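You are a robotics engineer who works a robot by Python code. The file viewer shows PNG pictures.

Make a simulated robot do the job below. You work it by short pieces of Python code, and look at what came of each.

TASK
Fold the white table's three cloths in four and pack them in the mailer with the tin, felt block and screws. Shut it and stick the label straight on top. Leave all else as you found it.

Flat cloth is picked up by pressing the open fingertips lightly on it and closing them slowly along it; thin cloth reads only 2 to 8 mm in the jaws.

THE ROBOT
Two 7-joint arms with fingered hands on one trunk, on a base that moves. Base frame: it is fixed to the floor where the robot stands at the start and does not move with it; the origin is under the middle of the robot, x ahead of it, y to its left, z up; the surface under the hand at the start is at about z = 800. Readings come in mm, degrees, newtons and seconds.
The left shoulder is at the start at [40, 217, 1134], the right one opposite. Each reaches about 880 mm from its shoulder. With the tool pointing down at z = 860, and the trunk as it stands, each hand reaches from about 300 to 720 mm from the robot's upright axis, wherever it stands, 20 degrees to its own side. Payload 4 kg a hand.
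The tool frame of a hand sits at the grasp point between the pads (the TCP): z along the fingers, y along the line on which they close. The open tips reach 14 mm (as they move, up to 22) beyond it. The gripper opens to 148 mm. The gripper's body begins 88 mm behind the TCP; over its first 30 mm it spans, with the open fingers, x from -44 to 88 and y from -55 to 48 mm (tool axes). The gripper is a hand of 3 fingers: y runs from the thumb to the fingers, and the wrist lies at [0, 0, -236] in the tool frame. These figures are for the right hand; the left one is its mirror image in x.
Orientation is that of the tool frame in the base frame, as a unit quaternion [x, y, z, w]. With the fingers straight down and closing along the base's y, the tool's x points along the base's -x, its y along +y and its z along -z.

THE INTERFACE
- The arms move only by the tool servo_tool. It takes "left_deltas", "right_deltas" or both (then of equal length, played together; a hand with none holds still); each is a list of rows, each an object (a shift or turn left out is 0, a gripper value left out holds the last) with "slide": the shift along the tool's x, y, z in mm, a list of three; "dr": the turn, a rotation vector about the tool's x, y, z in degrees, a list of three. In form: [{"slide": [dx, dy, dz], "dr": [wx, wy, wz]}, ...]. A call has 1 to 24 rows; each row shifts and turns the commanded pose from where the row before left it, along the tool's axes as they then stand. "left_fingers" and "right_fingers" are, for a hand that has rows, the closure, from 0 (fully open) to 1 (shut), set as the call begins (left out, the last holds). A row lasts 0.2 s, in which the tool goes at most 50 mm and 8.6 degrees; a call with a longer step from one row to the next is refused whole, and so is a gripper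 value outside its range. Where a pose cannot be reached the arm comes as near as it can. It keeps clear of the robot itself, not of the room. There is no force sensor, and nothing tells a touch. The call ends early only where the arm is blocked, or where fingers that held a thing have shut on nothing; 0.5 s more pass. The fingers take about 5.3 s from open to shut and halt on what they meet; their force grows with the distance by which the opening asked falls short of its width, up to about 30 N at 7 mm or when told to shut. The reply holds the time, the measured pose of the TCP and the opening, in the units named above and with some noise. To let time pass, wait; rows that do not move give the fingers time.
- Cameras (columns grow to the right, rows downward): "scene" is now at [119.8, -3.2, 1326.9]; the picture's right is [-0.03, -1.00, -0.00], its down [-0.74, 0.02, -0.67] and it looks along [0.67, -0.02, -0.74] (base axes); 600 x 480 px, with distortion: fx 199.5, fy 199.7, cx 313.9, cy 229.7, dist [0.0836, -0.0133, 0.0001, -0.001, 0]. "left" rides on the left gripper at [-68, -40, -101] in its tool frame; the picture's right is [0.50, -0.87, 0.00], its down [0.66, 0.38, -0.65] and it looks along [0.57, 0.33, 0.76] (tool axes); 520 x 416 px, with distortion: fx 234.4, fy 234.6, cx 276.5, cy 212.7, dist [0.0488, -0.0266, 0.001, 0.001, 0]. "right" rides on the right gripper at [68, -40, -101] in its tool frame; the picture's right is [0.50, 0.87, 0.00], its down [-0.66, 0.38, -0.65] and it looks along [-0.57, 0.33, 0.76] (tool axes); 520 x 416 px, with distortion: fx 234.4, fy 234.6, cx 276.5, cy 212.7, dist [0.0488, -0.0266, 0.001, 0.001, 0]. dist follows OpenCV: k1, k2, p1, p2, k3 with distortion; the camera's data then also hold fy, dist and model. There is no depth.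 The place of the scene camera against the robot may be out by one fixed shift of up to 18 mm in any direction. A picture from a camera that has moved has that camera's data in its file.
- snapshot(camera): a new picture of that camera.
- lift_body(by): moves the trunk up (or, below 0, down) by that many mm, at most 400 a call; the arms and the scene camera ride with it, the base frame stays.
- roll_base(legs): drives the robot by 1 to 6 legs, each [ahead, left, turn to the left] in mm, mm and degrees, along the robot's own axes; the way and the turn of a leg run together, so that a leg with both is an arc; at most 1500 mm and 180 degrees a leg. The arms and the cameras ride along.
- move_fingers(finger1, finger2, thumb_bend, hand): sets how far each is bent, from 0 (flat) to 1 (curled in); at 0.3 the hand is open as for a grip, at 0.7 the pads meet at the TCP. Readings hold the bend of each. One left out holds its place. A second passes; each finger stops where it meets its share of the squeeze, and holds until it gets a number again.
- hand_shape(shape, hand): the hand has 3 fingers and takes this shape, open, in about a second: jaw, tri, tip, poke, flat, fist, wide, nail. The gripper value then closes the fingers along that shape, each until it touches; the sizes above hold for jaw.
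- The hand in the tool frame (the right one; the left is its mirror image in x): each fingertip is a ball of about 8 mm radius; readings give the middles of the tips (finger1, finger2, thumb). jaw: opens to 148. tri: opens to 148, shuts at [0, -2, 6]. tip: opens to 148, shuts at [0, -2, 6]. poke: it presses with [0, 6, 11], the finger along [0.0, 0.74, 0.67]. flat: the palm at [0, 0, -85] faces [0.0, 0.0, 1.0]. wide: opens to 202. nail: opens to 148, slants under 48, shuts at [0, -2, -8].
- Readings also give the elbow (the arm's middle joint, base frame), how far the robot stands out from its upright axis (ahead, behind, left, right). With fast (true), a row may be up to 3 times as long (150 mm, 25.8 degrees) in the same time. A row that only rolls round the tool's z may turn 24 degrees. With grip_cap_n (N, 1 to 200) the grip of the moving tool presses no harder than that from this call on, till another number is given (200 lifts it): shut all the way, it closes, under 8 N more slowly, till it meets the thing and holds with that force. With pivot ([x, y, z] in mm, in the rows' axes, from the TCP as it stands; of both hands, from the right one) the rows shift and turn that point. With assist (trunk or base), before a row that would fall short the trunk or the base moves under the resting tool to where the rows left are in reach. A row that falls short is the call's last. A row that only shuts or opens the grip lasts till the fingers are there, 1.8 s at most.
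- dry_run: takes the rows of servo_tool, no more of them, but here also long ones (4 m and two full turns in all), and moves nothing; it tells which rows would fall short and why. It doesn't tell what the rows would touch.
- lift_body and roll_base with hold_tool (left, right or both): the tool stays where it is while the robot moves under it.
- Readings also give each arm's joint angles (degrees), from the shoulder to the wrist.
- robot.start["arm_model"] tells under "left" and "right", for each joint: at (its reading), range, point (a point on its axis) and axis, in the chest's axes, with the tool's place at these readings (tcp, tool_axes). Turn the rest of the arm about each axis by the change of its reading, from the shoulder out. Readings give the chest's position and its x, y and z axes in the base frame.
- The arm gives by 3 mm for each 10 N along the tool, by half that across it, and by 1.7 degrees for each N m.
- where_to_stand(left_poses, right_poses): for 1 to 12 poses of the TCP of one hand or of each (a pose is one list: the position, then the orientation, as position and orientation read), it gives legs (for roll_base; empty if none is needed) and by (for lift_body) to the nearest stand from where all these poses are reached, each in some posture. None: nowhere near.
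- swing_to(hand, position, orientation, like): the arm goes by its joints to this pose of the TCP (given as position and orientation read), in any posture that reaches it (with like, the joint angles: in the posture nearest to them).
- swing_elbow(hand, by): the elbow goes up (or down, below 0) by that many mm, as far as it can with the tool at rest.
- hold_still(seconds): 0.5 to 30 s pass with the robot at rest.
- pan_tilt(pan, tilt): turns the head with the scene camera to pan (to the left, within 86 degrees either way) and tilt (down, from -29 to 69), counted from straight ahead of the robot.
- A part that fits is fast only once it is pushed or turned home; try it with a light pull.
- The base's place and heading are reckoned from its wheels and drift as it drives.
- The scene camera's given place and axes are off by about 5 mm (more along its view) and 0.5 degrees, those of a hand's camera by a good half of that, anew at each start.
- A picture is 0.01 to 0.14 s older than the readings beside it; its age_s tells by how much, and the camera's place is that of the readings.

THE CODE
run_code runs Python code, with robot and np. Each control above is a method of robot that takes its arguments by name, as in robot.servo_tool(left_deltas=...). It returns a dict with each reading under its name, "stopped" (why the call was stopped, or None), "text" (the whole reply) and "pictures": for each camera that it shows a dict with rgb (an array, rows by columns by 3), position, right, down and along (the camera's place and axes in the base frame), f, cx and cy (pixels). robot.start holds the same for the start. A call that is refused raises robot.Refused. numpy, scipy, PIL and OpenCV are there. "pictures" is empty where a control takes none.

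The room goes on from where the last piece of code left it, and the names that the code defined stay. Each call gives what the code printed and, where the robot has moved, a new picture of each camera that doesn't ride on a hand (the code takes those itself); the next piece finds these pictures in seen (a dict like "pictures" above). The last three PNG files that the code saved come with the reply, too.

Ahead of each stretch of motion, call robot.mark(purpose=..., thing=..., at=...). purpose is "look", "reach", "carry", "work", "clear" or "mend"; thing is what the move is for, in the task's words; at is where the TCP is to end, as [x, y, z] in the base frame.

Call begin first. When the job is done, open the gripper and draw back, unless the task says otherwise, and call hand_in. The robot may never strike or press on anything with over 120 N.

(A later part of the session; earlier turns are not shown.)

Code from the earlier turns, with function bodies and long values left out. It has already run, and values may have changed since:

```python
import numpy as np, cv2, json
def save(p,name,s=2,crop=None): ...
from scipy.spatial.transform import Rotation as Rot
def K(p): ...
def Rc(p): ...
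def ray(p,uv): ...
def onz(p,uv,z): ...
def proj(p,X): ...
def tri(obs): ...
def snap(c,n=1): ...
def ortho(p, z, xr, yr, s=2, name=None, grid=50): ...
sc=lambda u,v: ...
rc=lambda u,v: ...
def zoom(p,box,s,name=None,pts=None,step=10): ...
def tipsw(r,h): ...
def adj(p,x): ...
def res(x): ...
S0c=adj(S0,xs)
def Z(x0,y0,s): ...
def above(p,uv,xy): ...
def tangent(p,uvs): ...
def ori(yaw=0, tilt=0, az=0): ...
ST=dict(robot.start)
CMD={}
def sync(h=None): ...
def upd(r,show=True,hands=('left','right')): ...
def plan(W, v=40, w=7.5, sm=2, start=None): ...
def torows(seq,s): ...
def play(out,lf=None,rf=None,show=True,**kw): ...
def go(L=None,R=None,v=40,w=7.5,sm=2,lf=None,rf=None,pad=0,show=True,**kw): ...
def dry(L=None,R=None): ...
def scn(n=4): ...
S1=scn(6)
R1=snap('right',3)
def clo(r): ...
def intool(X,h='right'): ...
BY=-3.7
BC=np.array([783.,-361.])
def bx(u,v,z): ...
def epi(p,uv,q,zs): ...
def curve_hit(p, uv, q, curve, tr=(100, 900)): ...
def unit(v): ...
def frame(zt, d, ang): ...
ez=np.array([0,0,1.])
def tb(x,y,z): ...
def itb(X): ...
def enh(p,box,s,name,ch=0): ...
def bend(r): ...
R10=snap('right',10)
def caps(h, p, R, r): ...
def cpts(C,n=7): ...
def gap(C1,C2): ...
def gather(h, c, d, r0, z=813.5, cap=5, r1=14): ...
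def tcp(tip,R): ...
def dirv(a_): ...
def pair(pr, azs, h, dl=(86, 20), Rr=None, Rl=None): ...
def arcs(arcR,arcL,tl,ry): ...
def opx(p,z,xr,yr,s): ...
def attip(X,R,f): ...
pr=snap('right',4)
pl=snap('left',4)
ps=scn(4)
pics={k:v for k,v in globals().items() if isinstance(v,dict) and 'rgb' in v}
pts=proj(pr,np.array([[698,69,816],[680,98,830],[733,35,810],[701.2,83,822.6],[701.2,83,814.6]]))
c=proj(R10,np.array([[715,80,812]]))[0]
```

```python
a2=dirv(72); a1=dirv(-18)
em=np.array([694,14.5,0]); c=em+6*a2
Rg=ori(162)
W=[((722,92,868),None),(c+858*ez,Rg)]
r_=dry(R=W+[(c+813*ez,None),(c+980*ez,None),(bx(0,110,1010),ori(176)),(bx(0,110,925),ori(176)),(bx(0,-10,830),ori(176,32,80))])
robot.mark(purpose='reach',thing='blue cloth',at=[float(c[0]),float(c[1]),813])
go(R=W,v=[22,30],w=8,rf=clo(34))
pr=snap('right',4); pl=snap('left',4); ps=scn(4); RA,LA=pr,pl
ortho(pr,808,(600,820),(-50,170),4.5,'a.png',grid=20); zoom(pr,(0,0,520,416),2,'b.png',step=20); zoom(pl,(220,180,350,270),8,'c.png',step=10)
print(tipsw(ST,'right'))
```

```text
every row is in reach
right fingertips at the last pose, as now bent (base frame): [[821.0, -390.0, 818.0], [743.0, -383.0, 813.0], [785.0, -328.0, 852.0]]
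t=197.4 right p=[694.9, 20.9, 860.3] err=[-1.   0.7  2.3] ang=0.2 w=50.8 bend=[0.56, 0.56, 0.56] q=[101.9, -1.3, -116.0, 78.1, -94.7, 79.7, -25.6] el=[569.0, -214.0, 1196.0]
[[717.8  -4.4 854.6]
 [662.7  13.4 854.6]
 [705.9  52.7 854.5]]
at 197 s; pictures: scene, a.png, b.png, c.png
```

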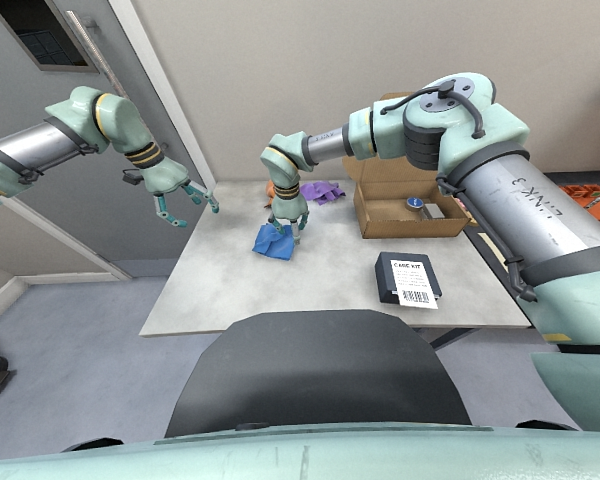

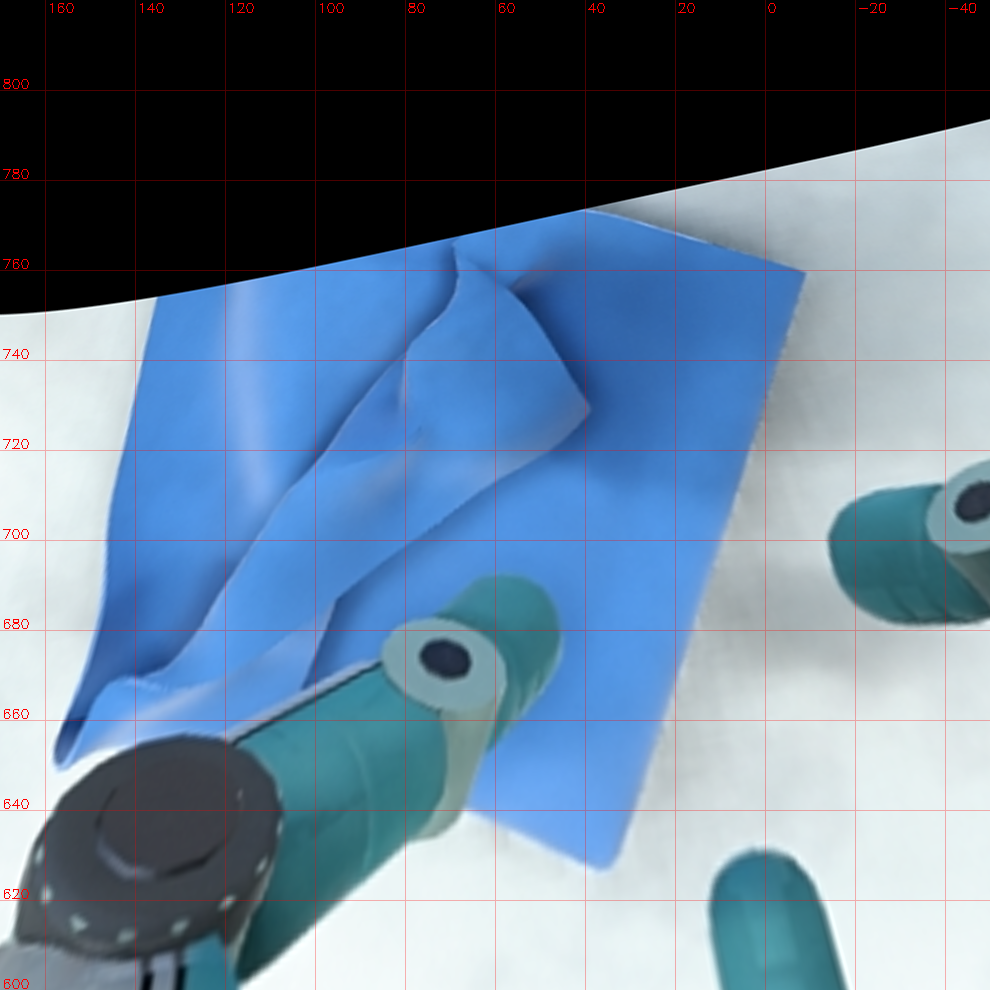

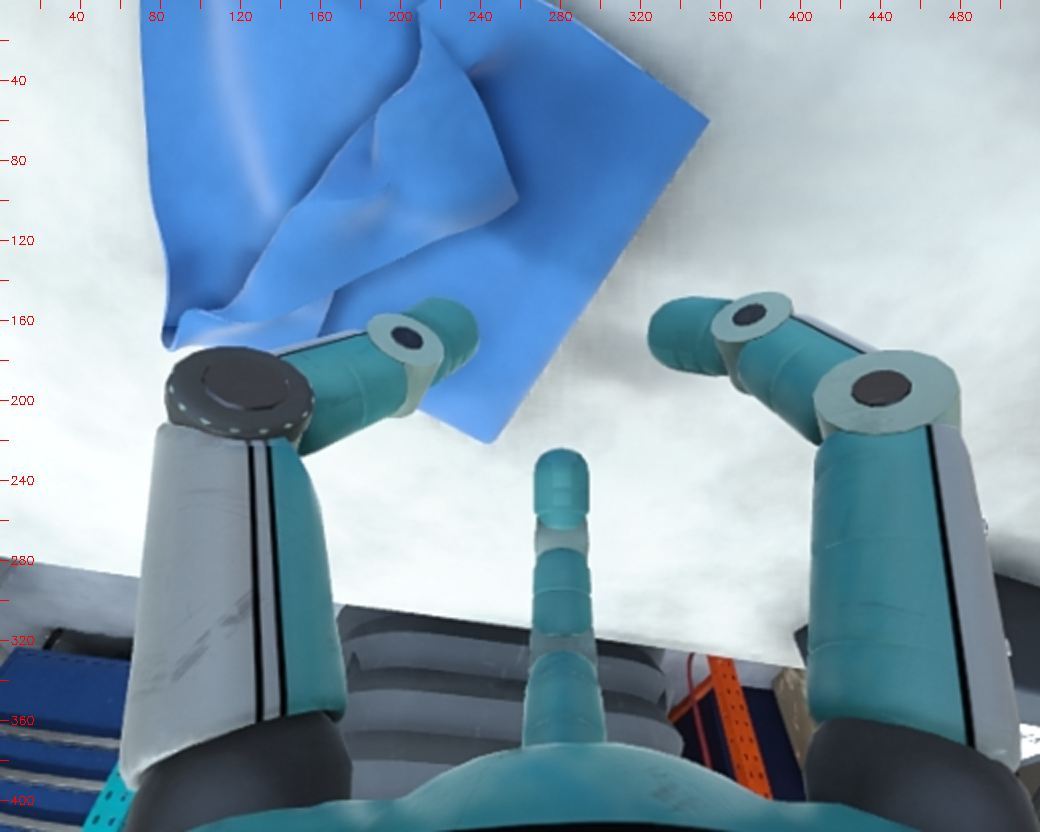

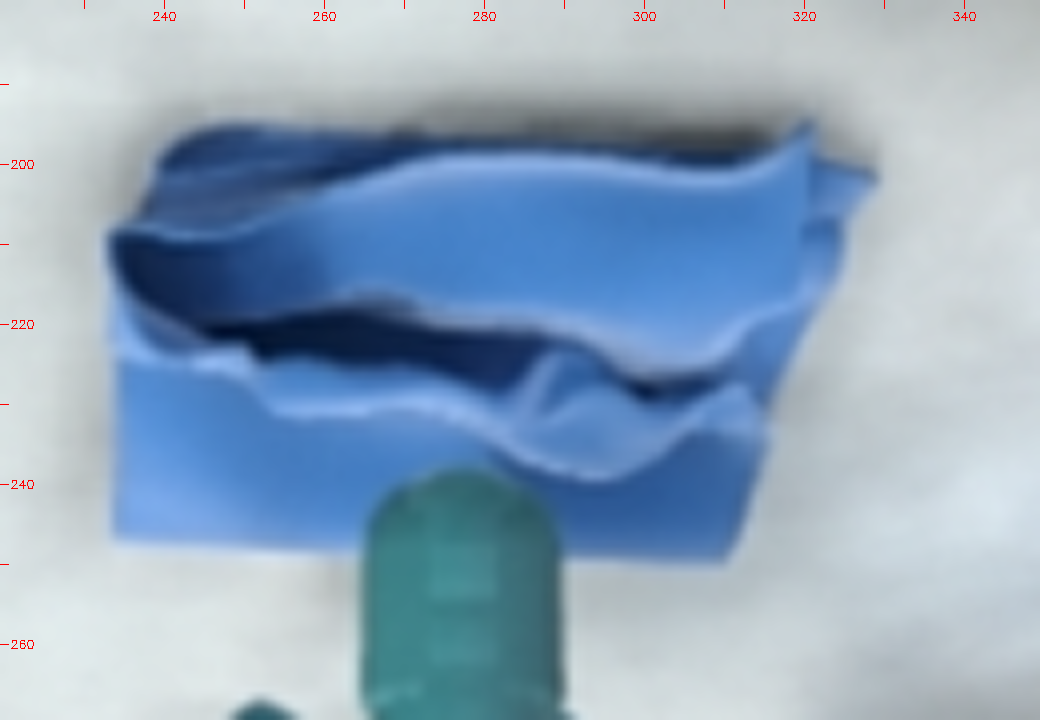

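```python
c=np.array([693,12,0])-6*a1+2*a2+np.array([1,-0.7,0])
p1=gather('right',c,a2,34,z=813.0,cap=8,r1=15)
pr=snap('right',4); pl=snap('left',4)
zoom(p1,(100,0,460,300),3,'a.png',step=20); zoom(pr,(100,0,460,300),3,'b.png',step=20); zoom(pl,(220,180,350,270),8,'c.png',step=10)
```

```text
t=199.0 right p=[689.1, 16.5, 817.0] err=[0.2 1.4 4. ] ang=0.4 w=50.8 bend=[0.56, 0.56, 0.56] q=[97.7, -1.0, -117.8, 79.1, -97.7, 75.5, -21.8] el=[573.0, -216.0, 1169.0]
touch 3 [811.4 811.2 811.3]
t=200.9 right p=[694.0, 34.0, 816.1] err=[-0.8  0.9  3.1] ang=0.3 w=19.6 bend=[0.7, 0.71, 0.65] q=[96.9, -4.0, -117.5, 74.6, -96.8, 76.8, -23.8] el=[572.0, -197.1, 1164.0]
t=202.2 right p=[694.8, 36.0, 817.0] err=[-0.6  1.   2.5] ang=0.3 w=15.4 bend=[0.7, 0.71, 0.66] q=[96.9, -4.3, -117.5, 74.2, -96.6, 77.0, -24.0] el=[572.0, -195.0, 1164.0]
[[8.0, 7.0, 3.3], [-7.9, 4.0, 3.1], [0.4, -12.4, 5.0]]
at 202 s; pictures: scene, a.png, b.png, c.png
```

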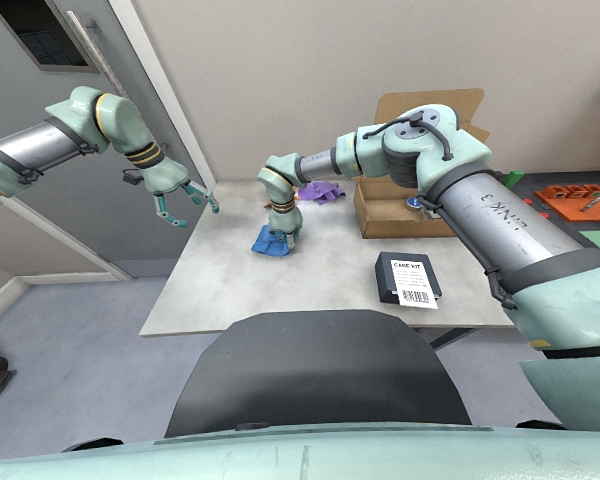

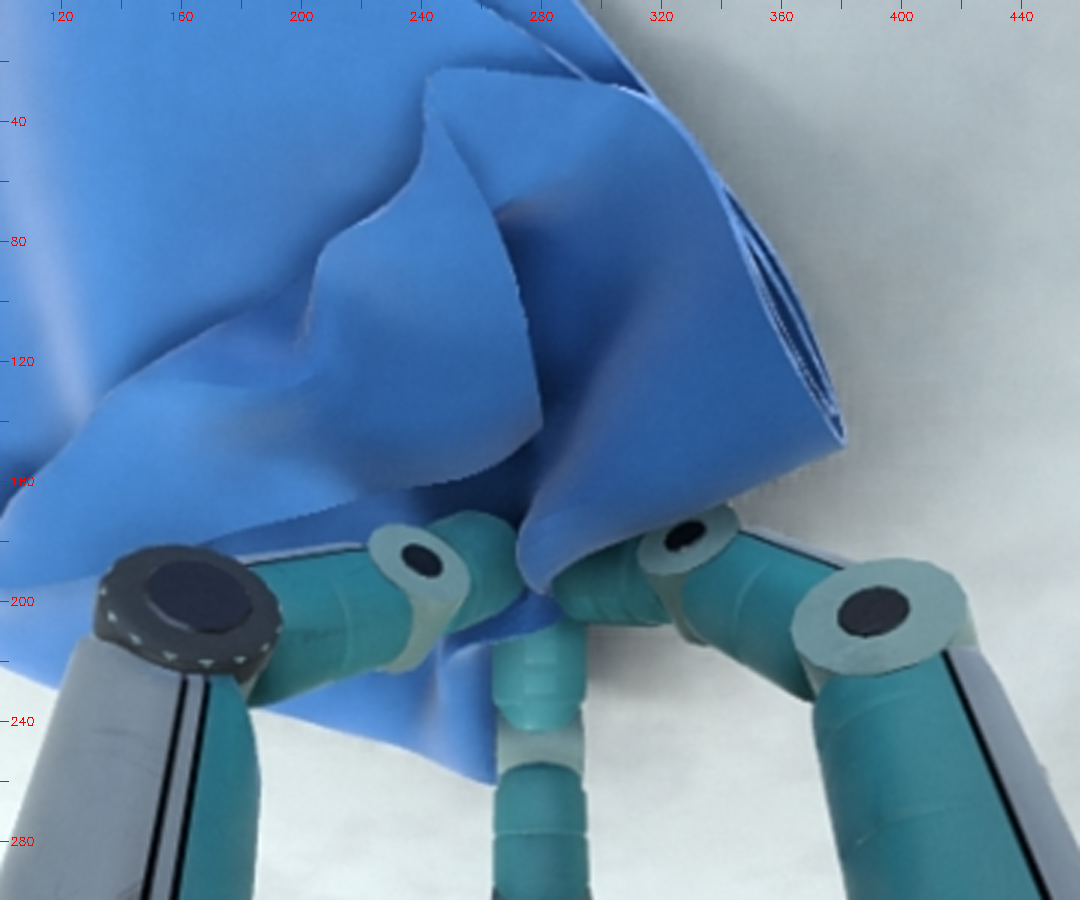

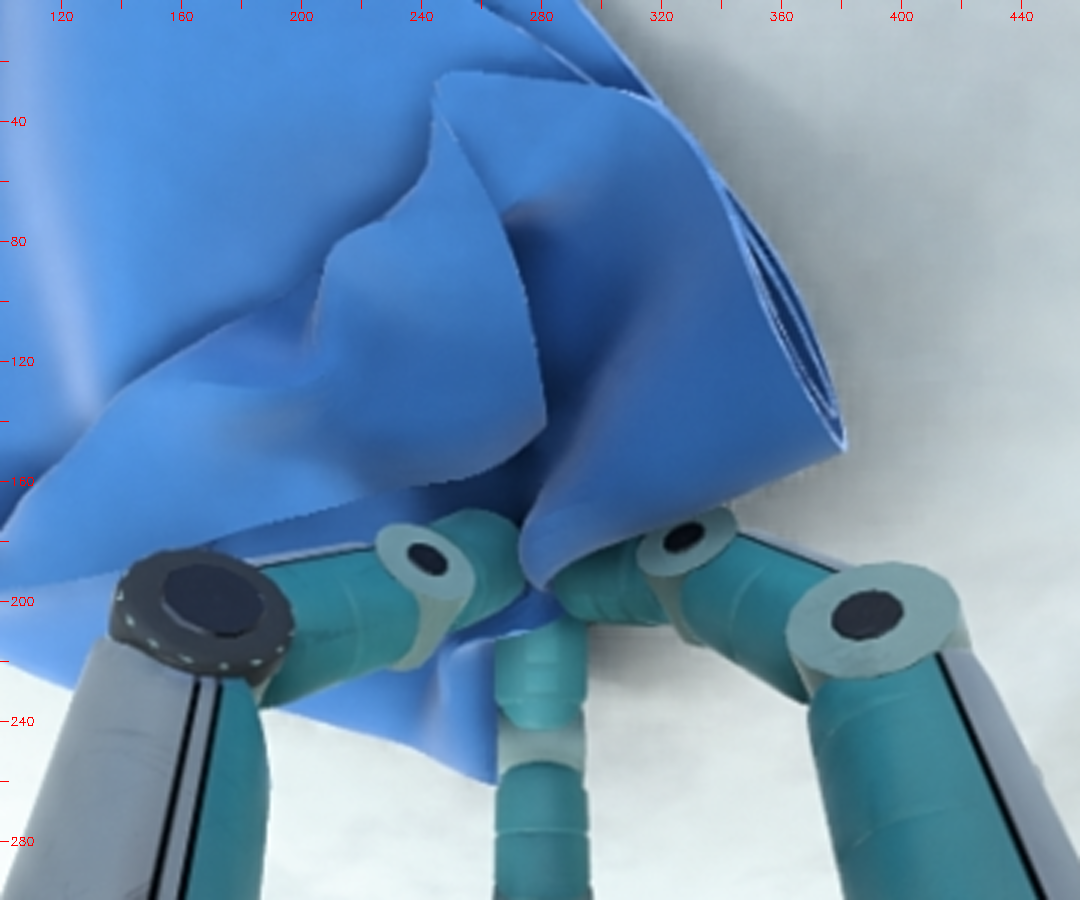

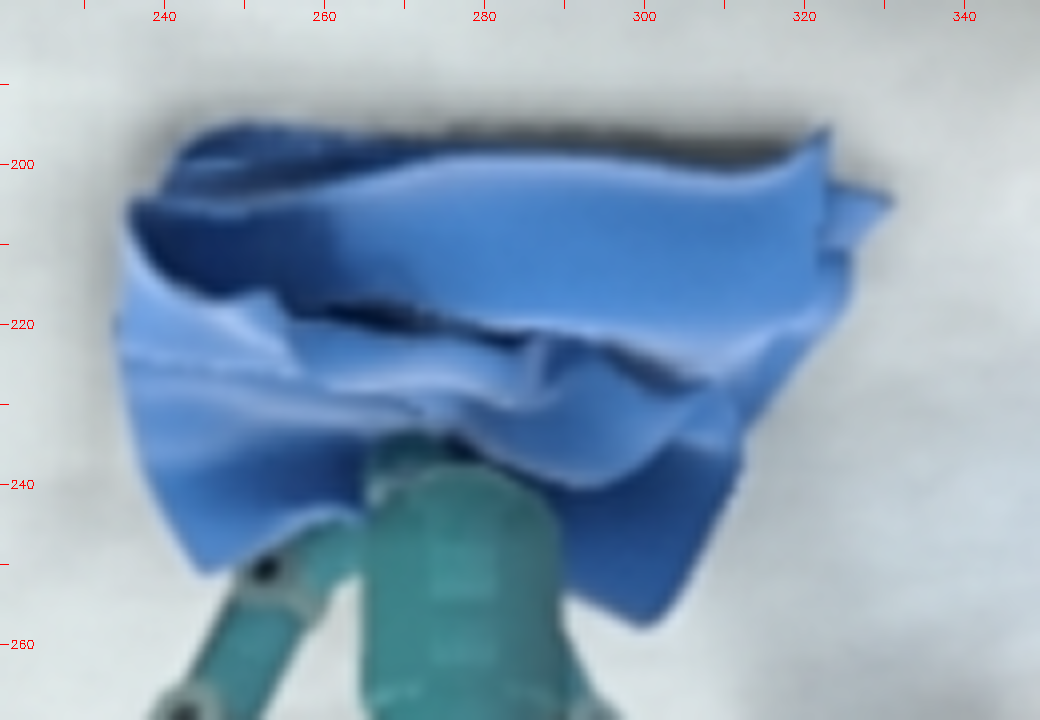

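```python
robot.mark(purpose='carry',thing='blue cloth',at=[float(x) for x in bx(0,-10,830)])
p0=CMD['right'][0]
go(R=[(p0+8*a2+35*ez,None),(p0+15*a2+110*ez,None),(p0+0*a2+175*ez,None)],v=[12,22,25],sm=2)
pr=snap('right',4); pl=snap('left',4); ps=scn(4)
zoom(pr,(100,50,460,350),3,'a.png',step=20); zoom(pl,(160,200,400,416),4,'b.png',step=20); zoom(ps,(230,130,350,270),8,'c.png',step=10)
print(ST['right_fingertips'])
```

```text
t=205.0 right p=[694.4, 35.7, 991.8] err=[-1.   0.7  2.3] ang=0.3 w=15.0 bend=[0.7, 0.71, 0.66] q=[114.4, -2.6, -110.8, 73.7, -87.8, 92.6, -35.0] el=[546.0, -203.0, 1275.0]
[[8.1, 4.7, 3.0], [-7.9, 4.0, 3.1], [0.4, -12.4, 5.0]]
at 205 s; pictures: scene, a.png, b.png, c.png
```

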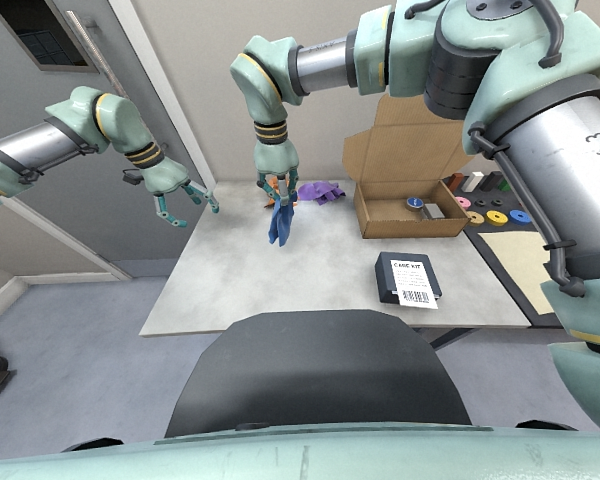

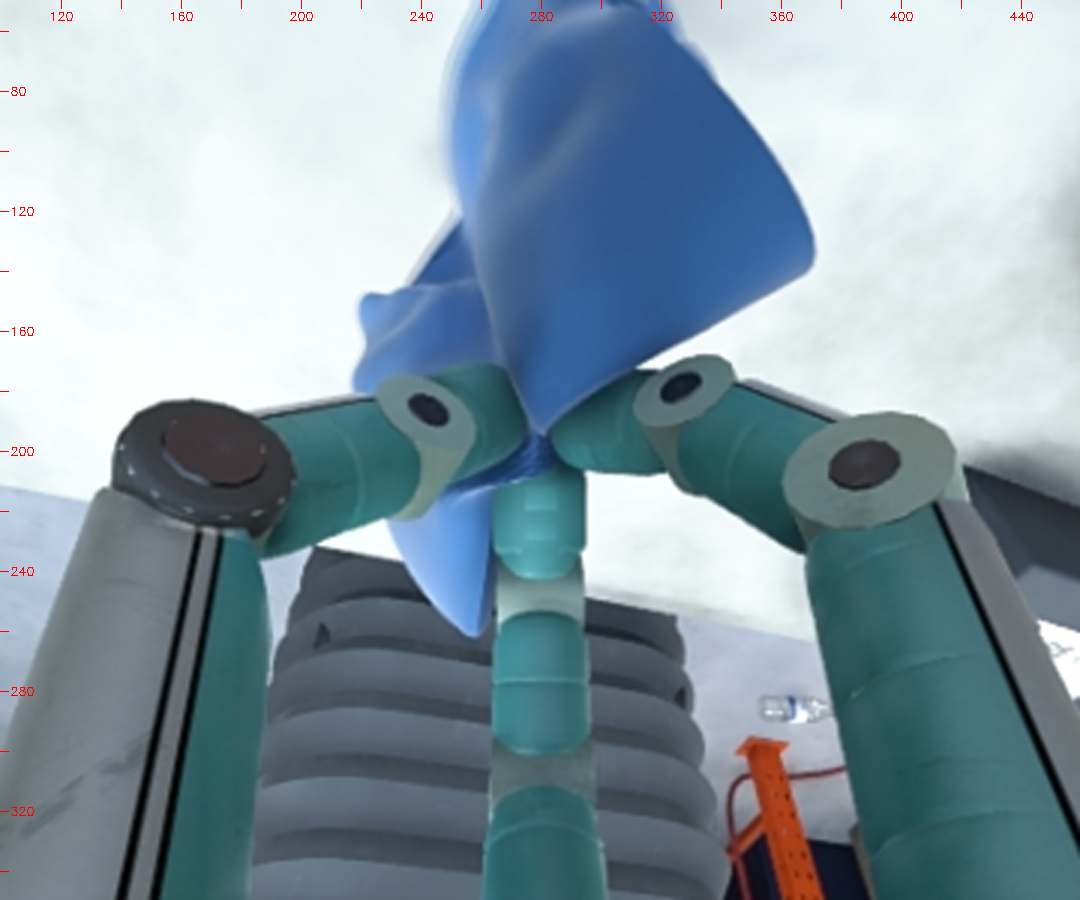

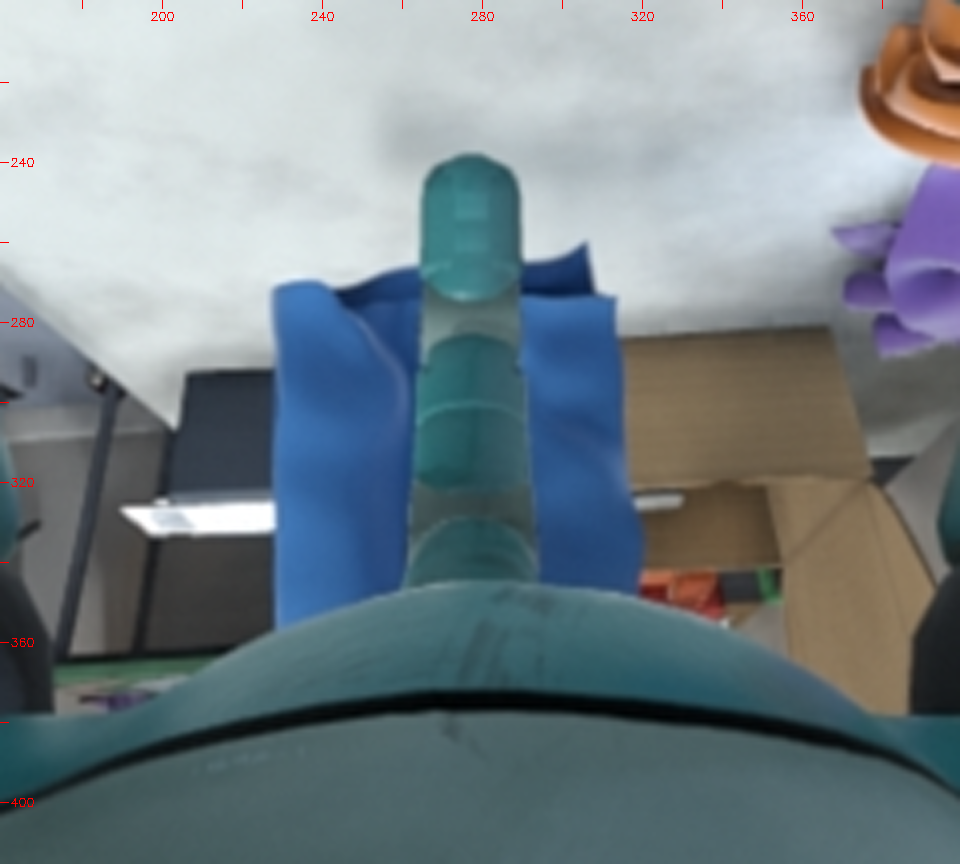

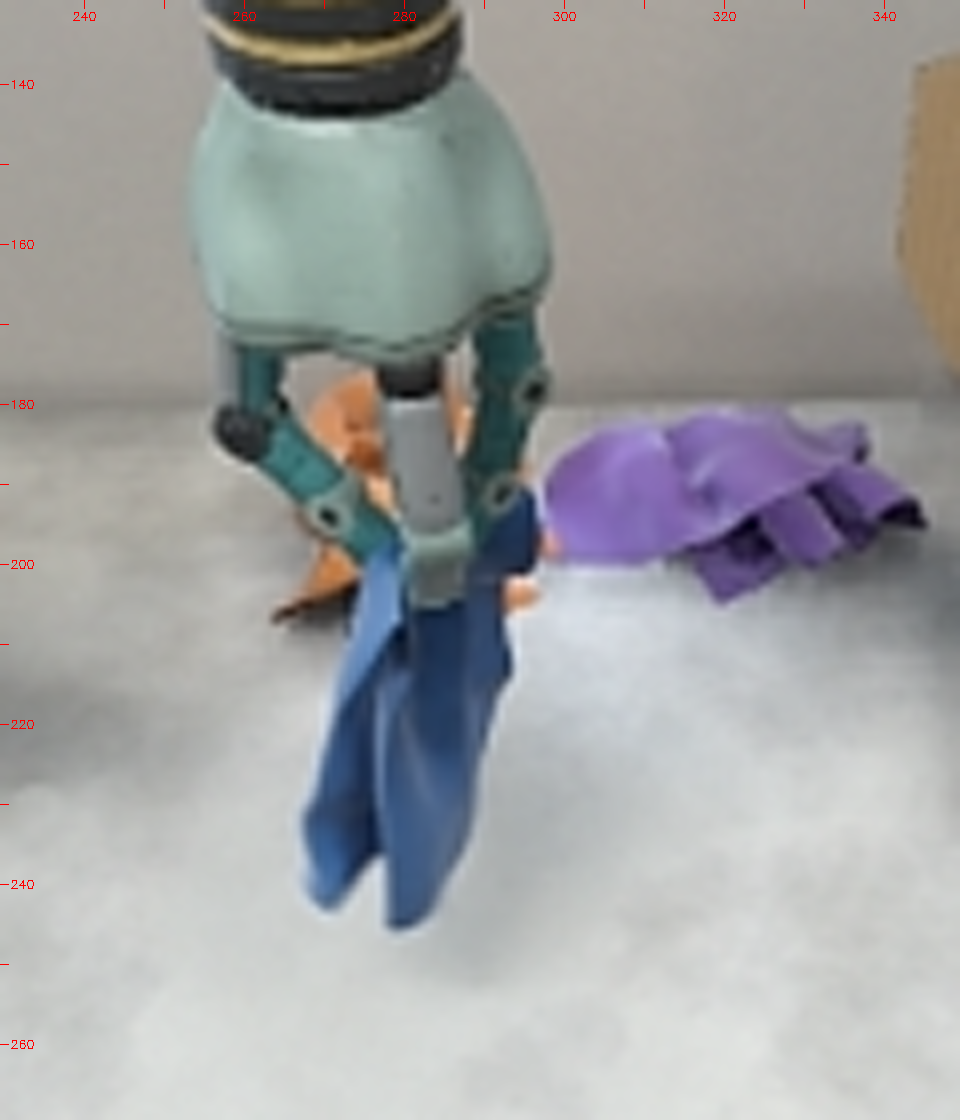

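```python
print(tri([(pl,(232,270)),(ps,(270,243))]), tri([(pl,(306,260)),(ps,(291,226))]))
zoom(S1,(330,70,510,250),6,'a.png',step=10); zoom(R1,(0,0,520,416),2,'b.png',step=20); zoom(pl,(300,260,440,416),6,'c.png',step=10)
```

```text
(array([648.5,  81.6, 874.4]), [[-0.8, -0.6], [0.2, -0.4]]) (array([746.7,  23.6, 839.6]), [[-3.2, -2.6], [0.5, -1.9]])
at 205 s; pictures: a.png, b.png, c.png
```

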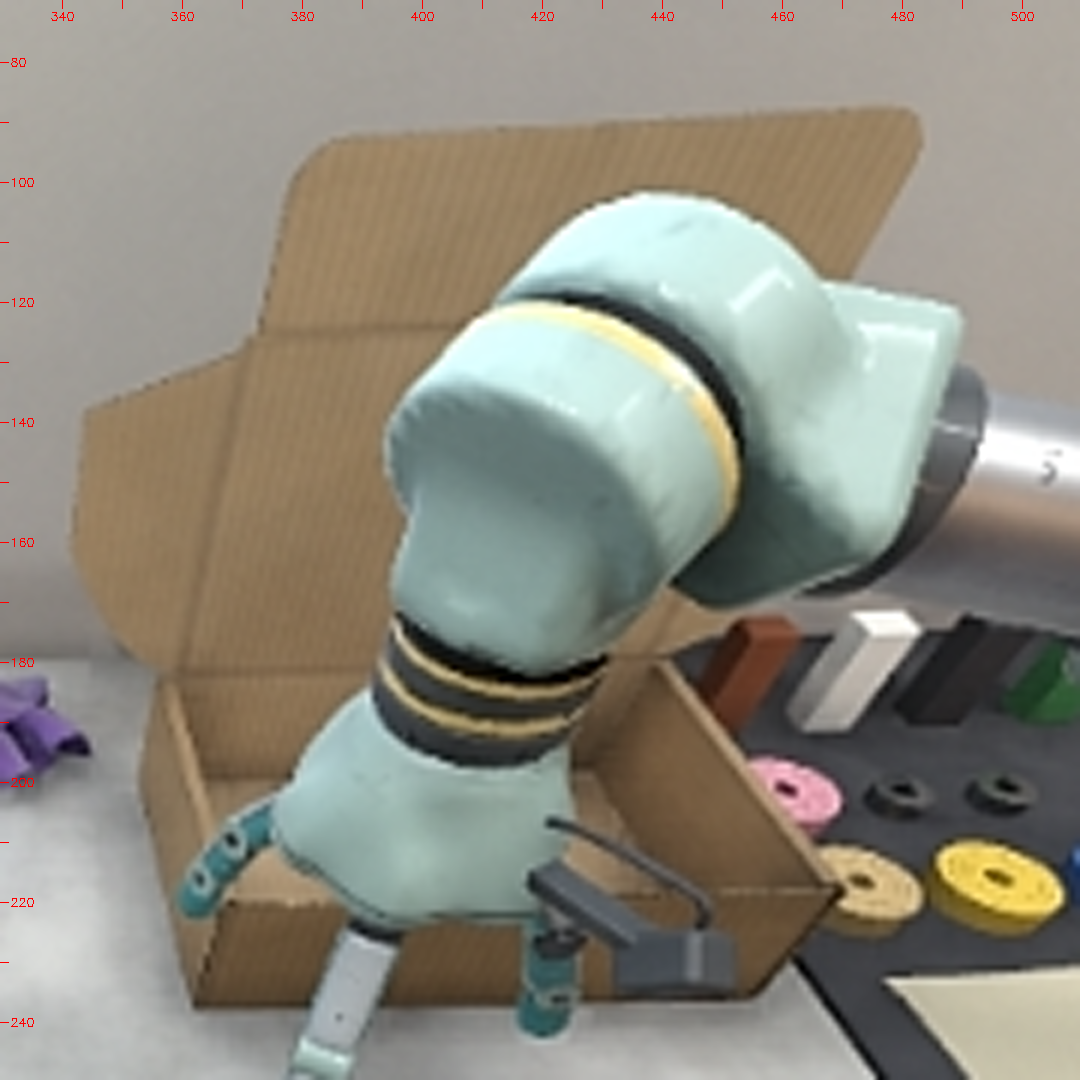

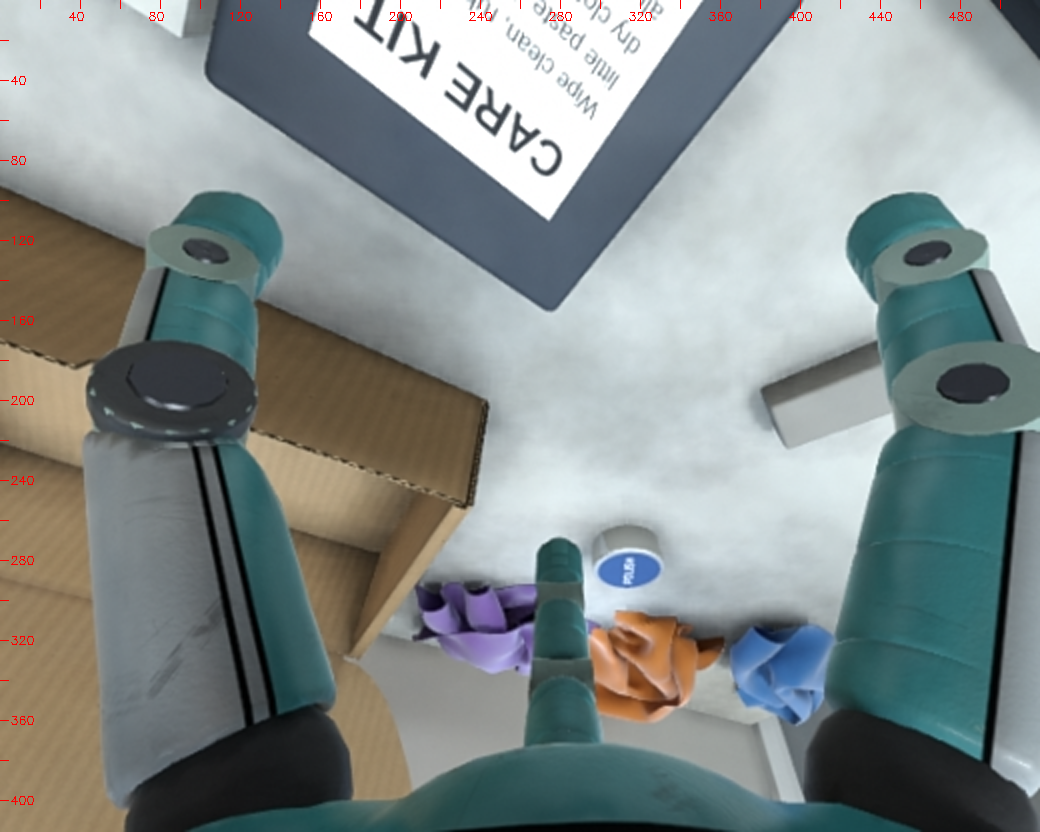

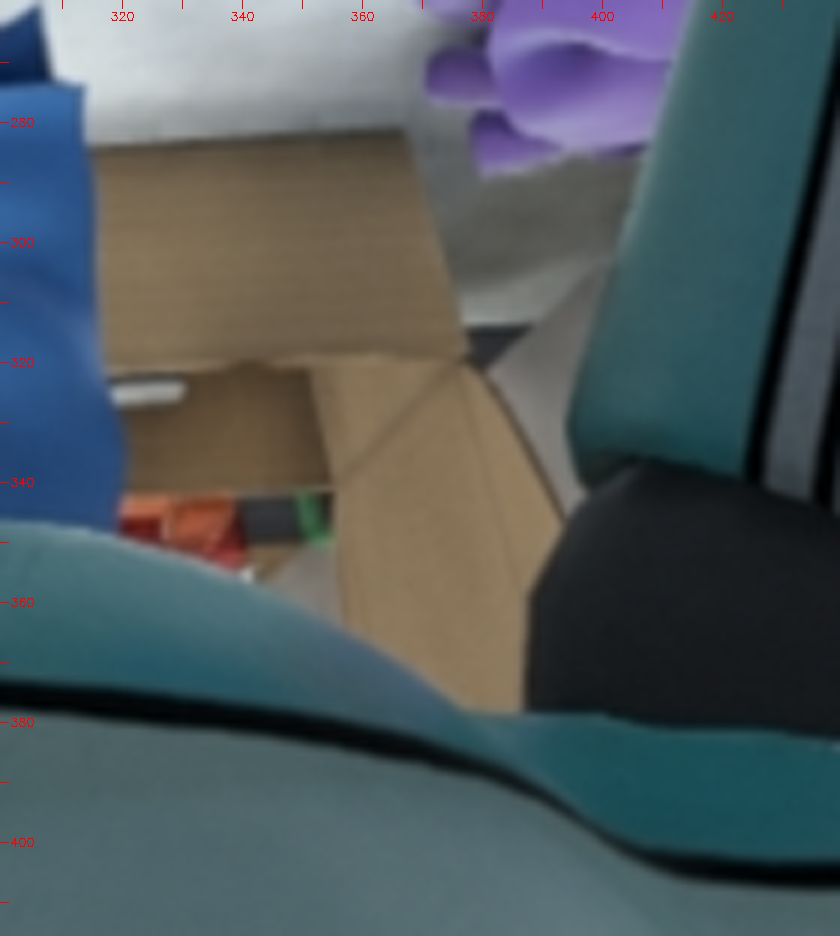

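```python
def ibx(X):
    X=np.atleast_2d(np.array(X,float)); d=X[:,:2]-np.array(BC)[:2]; c_,s_=np.cos(np.radians(BY)),np.sin(np.radians(BY))
    return np.c_[d[:,0]*c_+d[:,1]*s_,-d[:,0]*s_+d[:,1]*c_,X[:,2]].round(1)
def onv(p,uv,v):
    d=ray(p,[uv])[0]; o=np.array(p['position']); n=bx(0,1,0)-bx(0,0,0); t=(bx(0,v,0)-o)@n/(d@n); return ibx(o+t*d)[0]
def onu(p,uv,u):
    d=ray(p,[uv])[0]; o=np.array(p['position']); n=bx(1,0,0)-bx(0,0,0); t=(bx(u,0,0)-o)@n/(d@n); return ibx(o+t*d)[0]
for uv in [(359.5,181),(371,127),(379,100),(385,92.5),(343.5,138),(341.5,160)]:
    print(uv,onv(S1,uv,140),onu(S1,uv,100),onu(S1,uv,130),onu(S1,uv,160))
print('left cam', [ (uv,onv(pl,uv,140)) for uv in [(375,321),(382,342),(387,358)]], [(uv,onv(pl,uv,-140)) for uv in [(355,341),(357,365)]])
zoom(S0c,(320,70,470,220),7,'a.png',step=10); zoom(ps,(330,70,510,250),6,'b.png',step=10)
```

```text
(359.5, 181) [ 86.7 140.  896.2] [100.  136.  886.9] [130.  126.9 866. ] [160.  117.8 845.1]
(371, 127) [  84.2  140.  1075. ] [ 100.   135.2 1068.7] [ 130.   126.1 1056.7] [ 160.   117.  1044.7]
(379, 100) [  65.6  140.  1143.9] [ 100.   129.2 1133.8] [ 130.   119.8 1125.1] [ 160.   110.4 1116.3]
(385, 92.5) [  33.9  140.  1167.2] [ 100.   118.1 1149.5] [ 130.   108.1 1141.5] [ 160.    98.1 1133.5]
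(343.5, 138) [499.9 140.  861.8] [ 100.   211.5 1040.2] [ 130.   206.1 1026.8] [ 160.   200.8 1013.4]
(341.5, 160) [485.8 140.  753.5] [100.  210.  969.9] [130.  204.5 953.1] [160.  199.1 936.2]
left cam [((375, 321), array([ 90.7, 140. , 888.8])), ((382, 342), array([ 93.2, 140. , 930. ])), ((387, 358), array([ 94.4, 140. , 958.8]))] [((355, 341), array([  90.1, -140. ,  885.9])), ((357, 365), array([  80.9, -140. ,  948.8]))]
at 205 s; pictures: a.png, b.png
```

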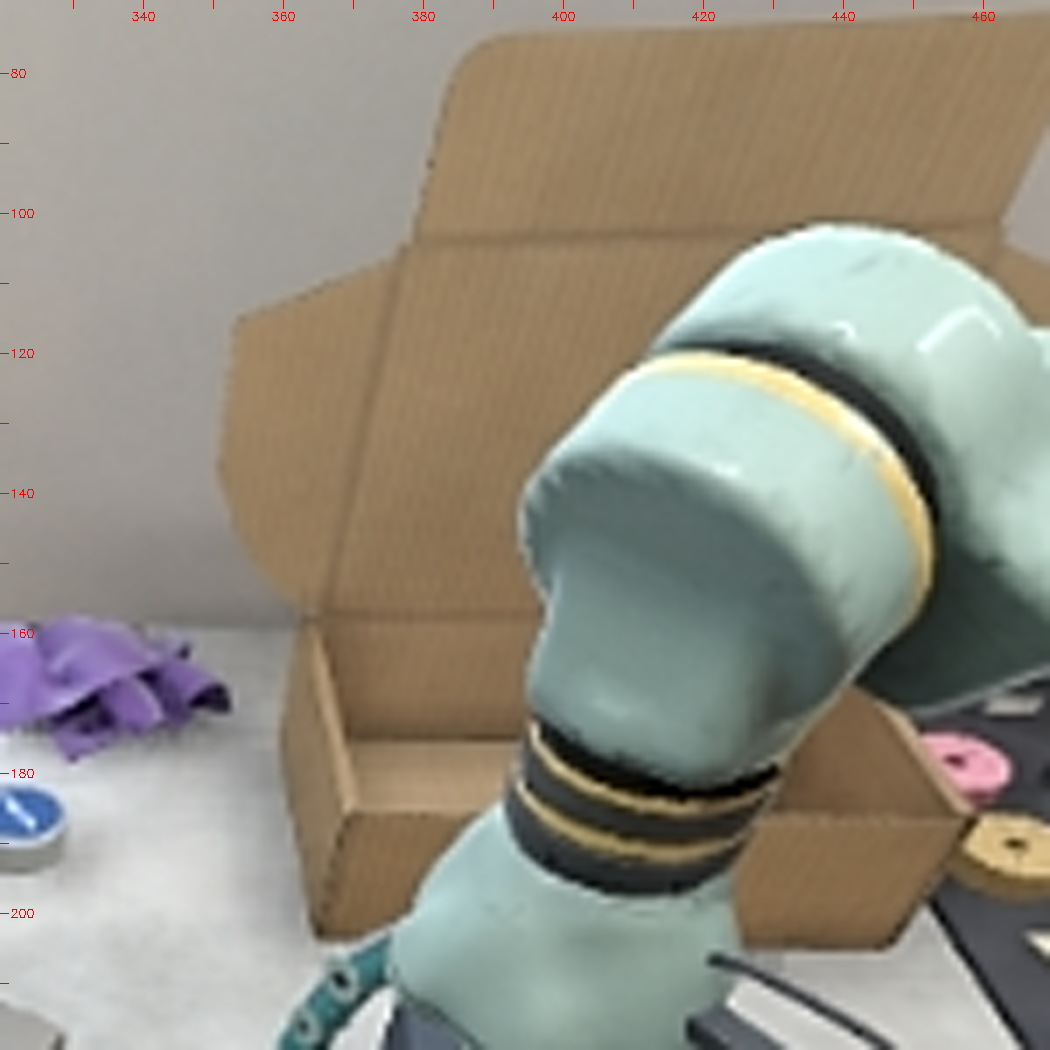

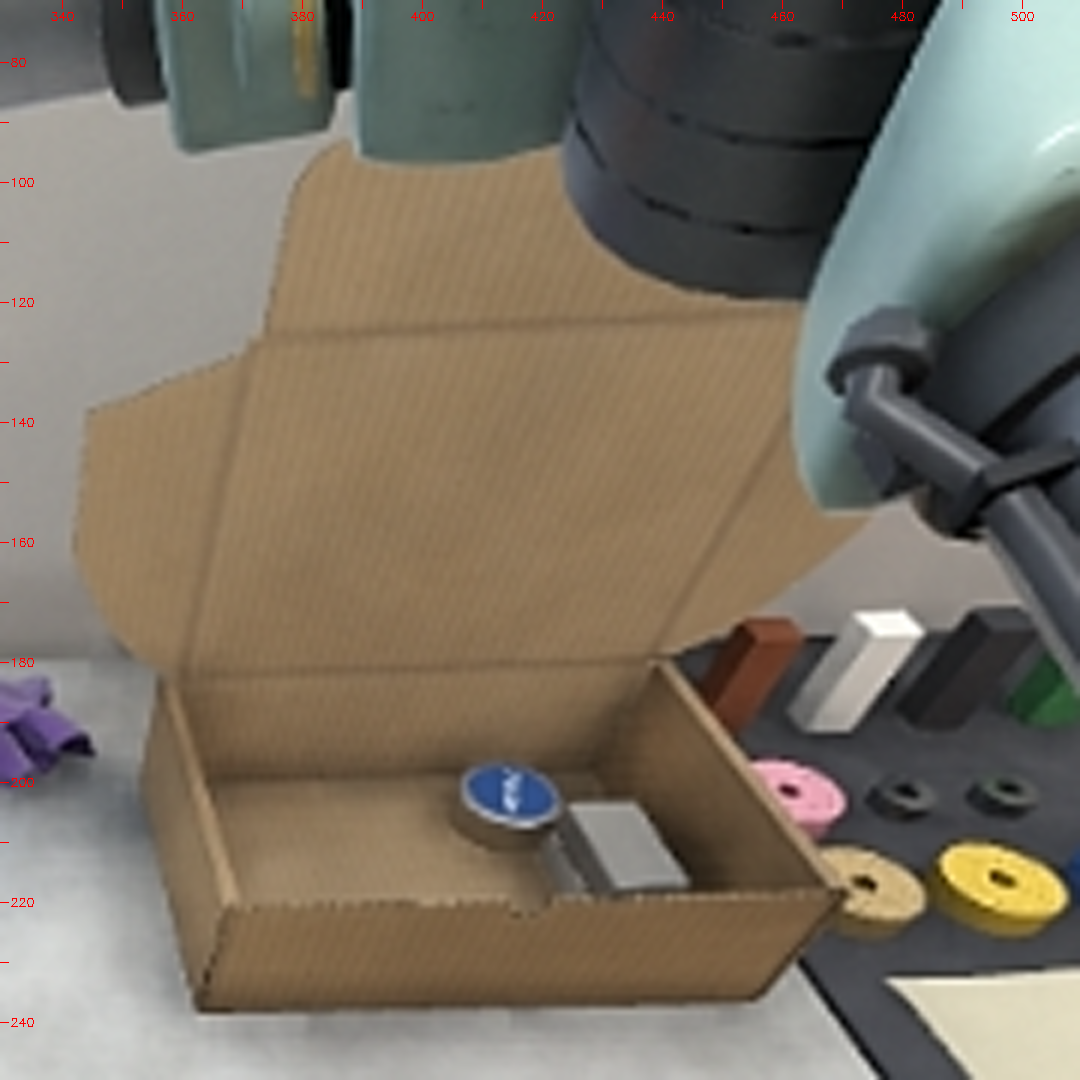

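```python
def lean(R,t,az): 
    ax=np.array([np.sin(np.radians(az)),-np.cos(np.radians(az)),0]); return Rot.from_rotvec(ax*np.radians(t))*R
Rb=lean(ori(176.3),10,BY)
def Rbt(t): return lean(Rb,t,BY+90)
W=[((735,-90,1035),lean(ori(169),6,BY)),(bx(-8,150,1042),Rb),(bx(-6,112,1025),Rb),(bx(-6,112,952),Rb)]
W2=[(bx(-6,100,936),Rbt(2)),(bx(-6,76,914),Rbt(7)),(bx(-6,42,882),Rbt(14)),(bx(-6,12,850),Rbt(21)),(bx(-6,-7,826),Rbt(26))]
r_=dry(R=W+W2)
for p_,R_ in W[1:]+W2:
    cs=caps('right',p_,R_,10); print([round(max(ibx(a_)[0,0],ibx(b_)[0,0])+rad) for a_,b_,rad in cs[-4:]],end=' ')
if 'every row is in reach' in r_['text']:
    go(R=W,v=[38,38,25,20],sm=3,pad=2)
    pr=snap('right',4); ps=scn(4)
    zoom(pr,(0,0,520,416),2,'a.png',step=20); zoom(ps,(320,120,480,250),7,'b.png',step=10)
```

```text
every row is in reach
right fingertips at the last pose, as now bent (base frame): [[785.0, -371.0, 825.0], [769.0, -368.0, 823.0], [778.0, -354.0, 830.0]]
[20, 6, 14, 70] [22, 8, 16, 72] [22, 8, 16, 72] [22, 8, 16, 72] [22, 8, 16, 72] [22, 8, 16, 72] [22, 8, 16, 72] [22, 8, 16, 72] t=210.0 right p=[784.3, -248.0, 954.6] err=[0.1 0.8 2.6] ang=0.5 w=15.0 bend=[0.7, 0.71, 0.66] q=[112.8, 28.7, -120.8, 80.7, -96.8, 80.0, -67.4] el=[510.0, -399.0, 1249.1]
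at 210 s; pictures: scene, a.png, b.png
```

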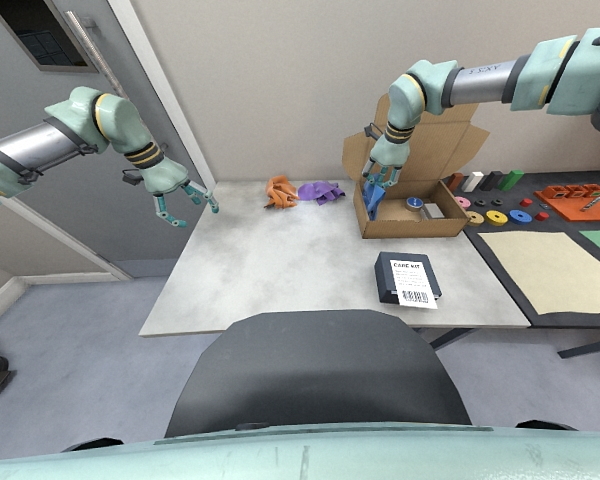

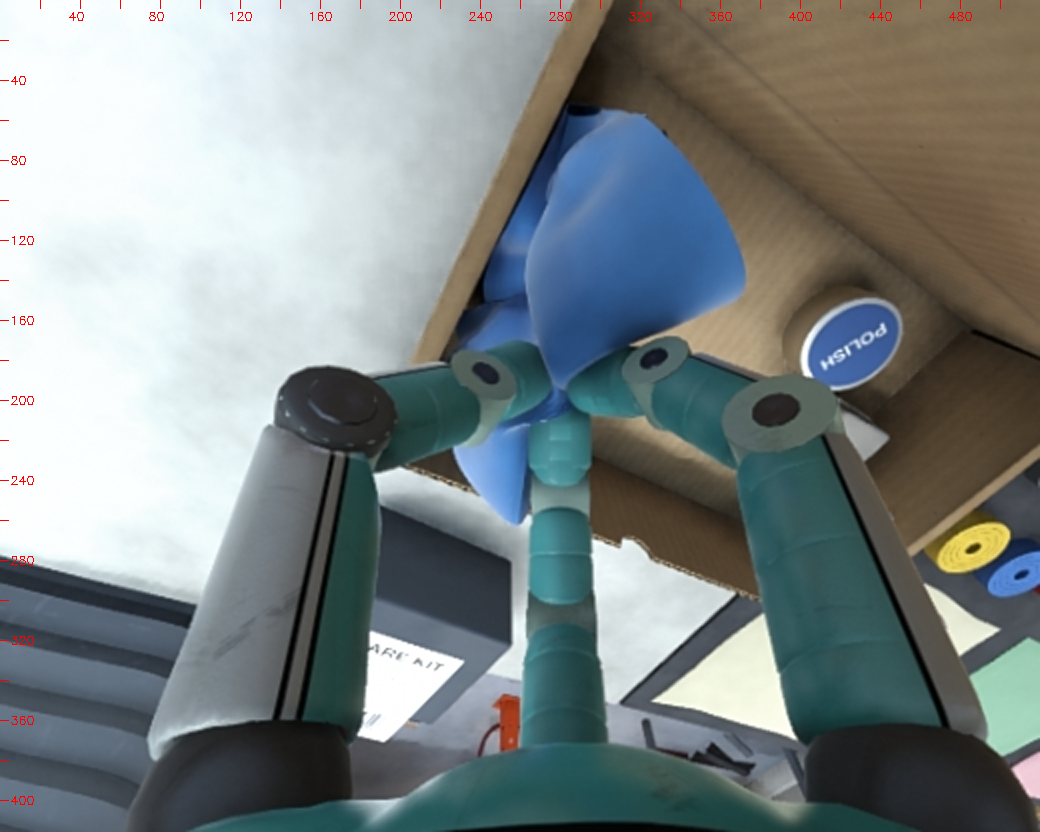

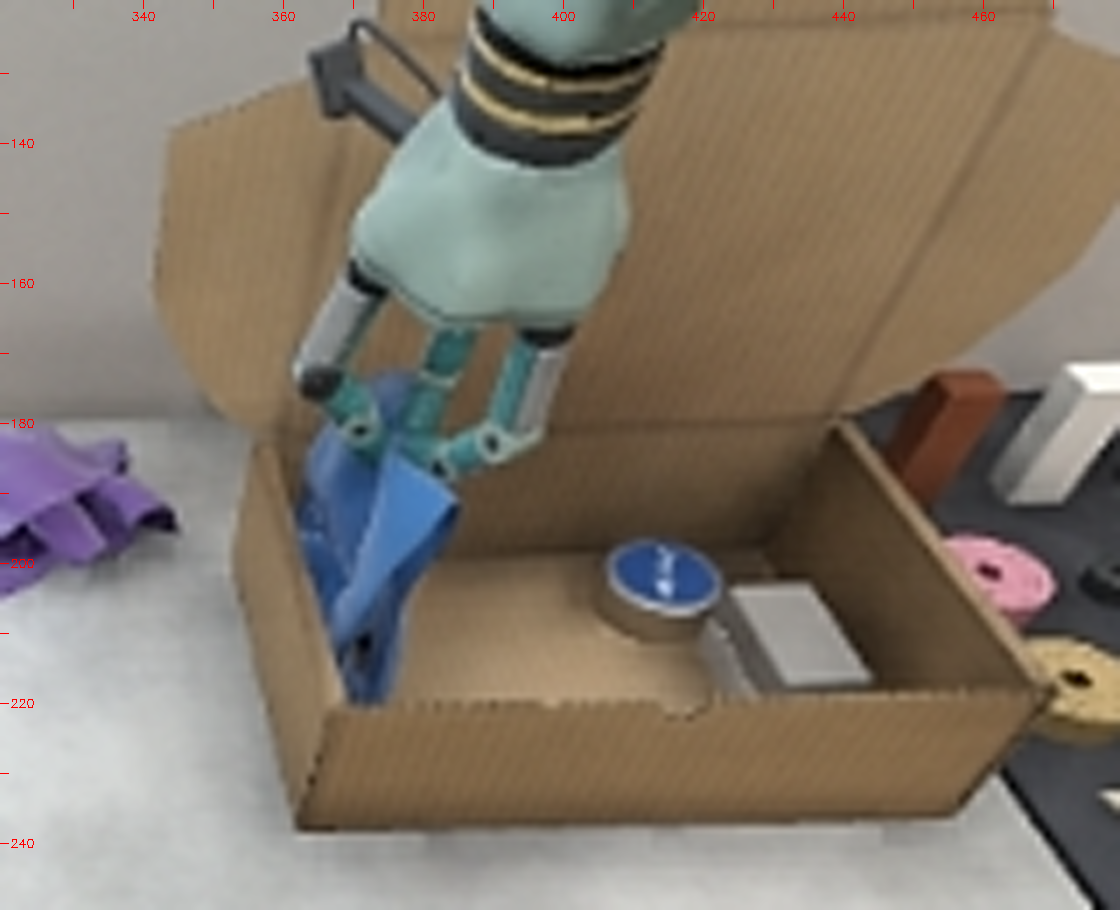

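```python
for uv in [(284,54),(298,53),(320,57),(243,150),(228,165),(372,143)]:
    print(uv,[ibx(onz(pr,[uv],z))[0].tolist() for z in (812,830,850)])
print(ibx(tri([(pr,(372,143)),(ps,(377,173))])[0]), ibx(tri([(pr,(258,262)),(ps,(385,191))])[0]))
print('floor back edge',ibx(onz(pr,[(325,40),(420,130)],803)))
print('left rim in',ibx(onz(pr,[(306,0),(220,178)],884)))
zoom(pr,(200,0,400,220),5,'a.png',step=10)
```

```text
(284, 54) [[63.8, 131.6, 812.0], [62.3, 133.1, 830.0], [60.7, 134.7, 850.0]]
(298, 53) [[70.7, 121.1, 812.0], [68.7, 123.3, 830.0], [66.6, 125.8, 850.0]]
(320, 57) [[78.3, 102.0, 812.0], [75.8, 105.6, 830.0], [73.0, 109.5, 850.0]]
(243, 150) [[-31.2, 126.4, 812.0], [-25.9, 128.2, 830.0], [-20.1, 130.3, 850.0]]
(228, 165) [[-54.3, 133.6, 812.0], [-47.4, 135.0, 830.0], [-39.7, 136.4, 850.0]]
(372, 143) [[43.3, 4.8, 812.0], [43.3, 15.3, 830.0], [43.2, 26.9, 850.0]]
[[ 43.3  97.9 958. ]] [[-49.1 102.4 955.2]]
floor back edge [[ 92.2 103.8 803. ]
 [ 80.5 -39.2 803. ]]
left rim in [[ 86.5 139.7 884. ]
 [-39.9 140.1 884. ]]
at 210 s; pictures: a.png
```

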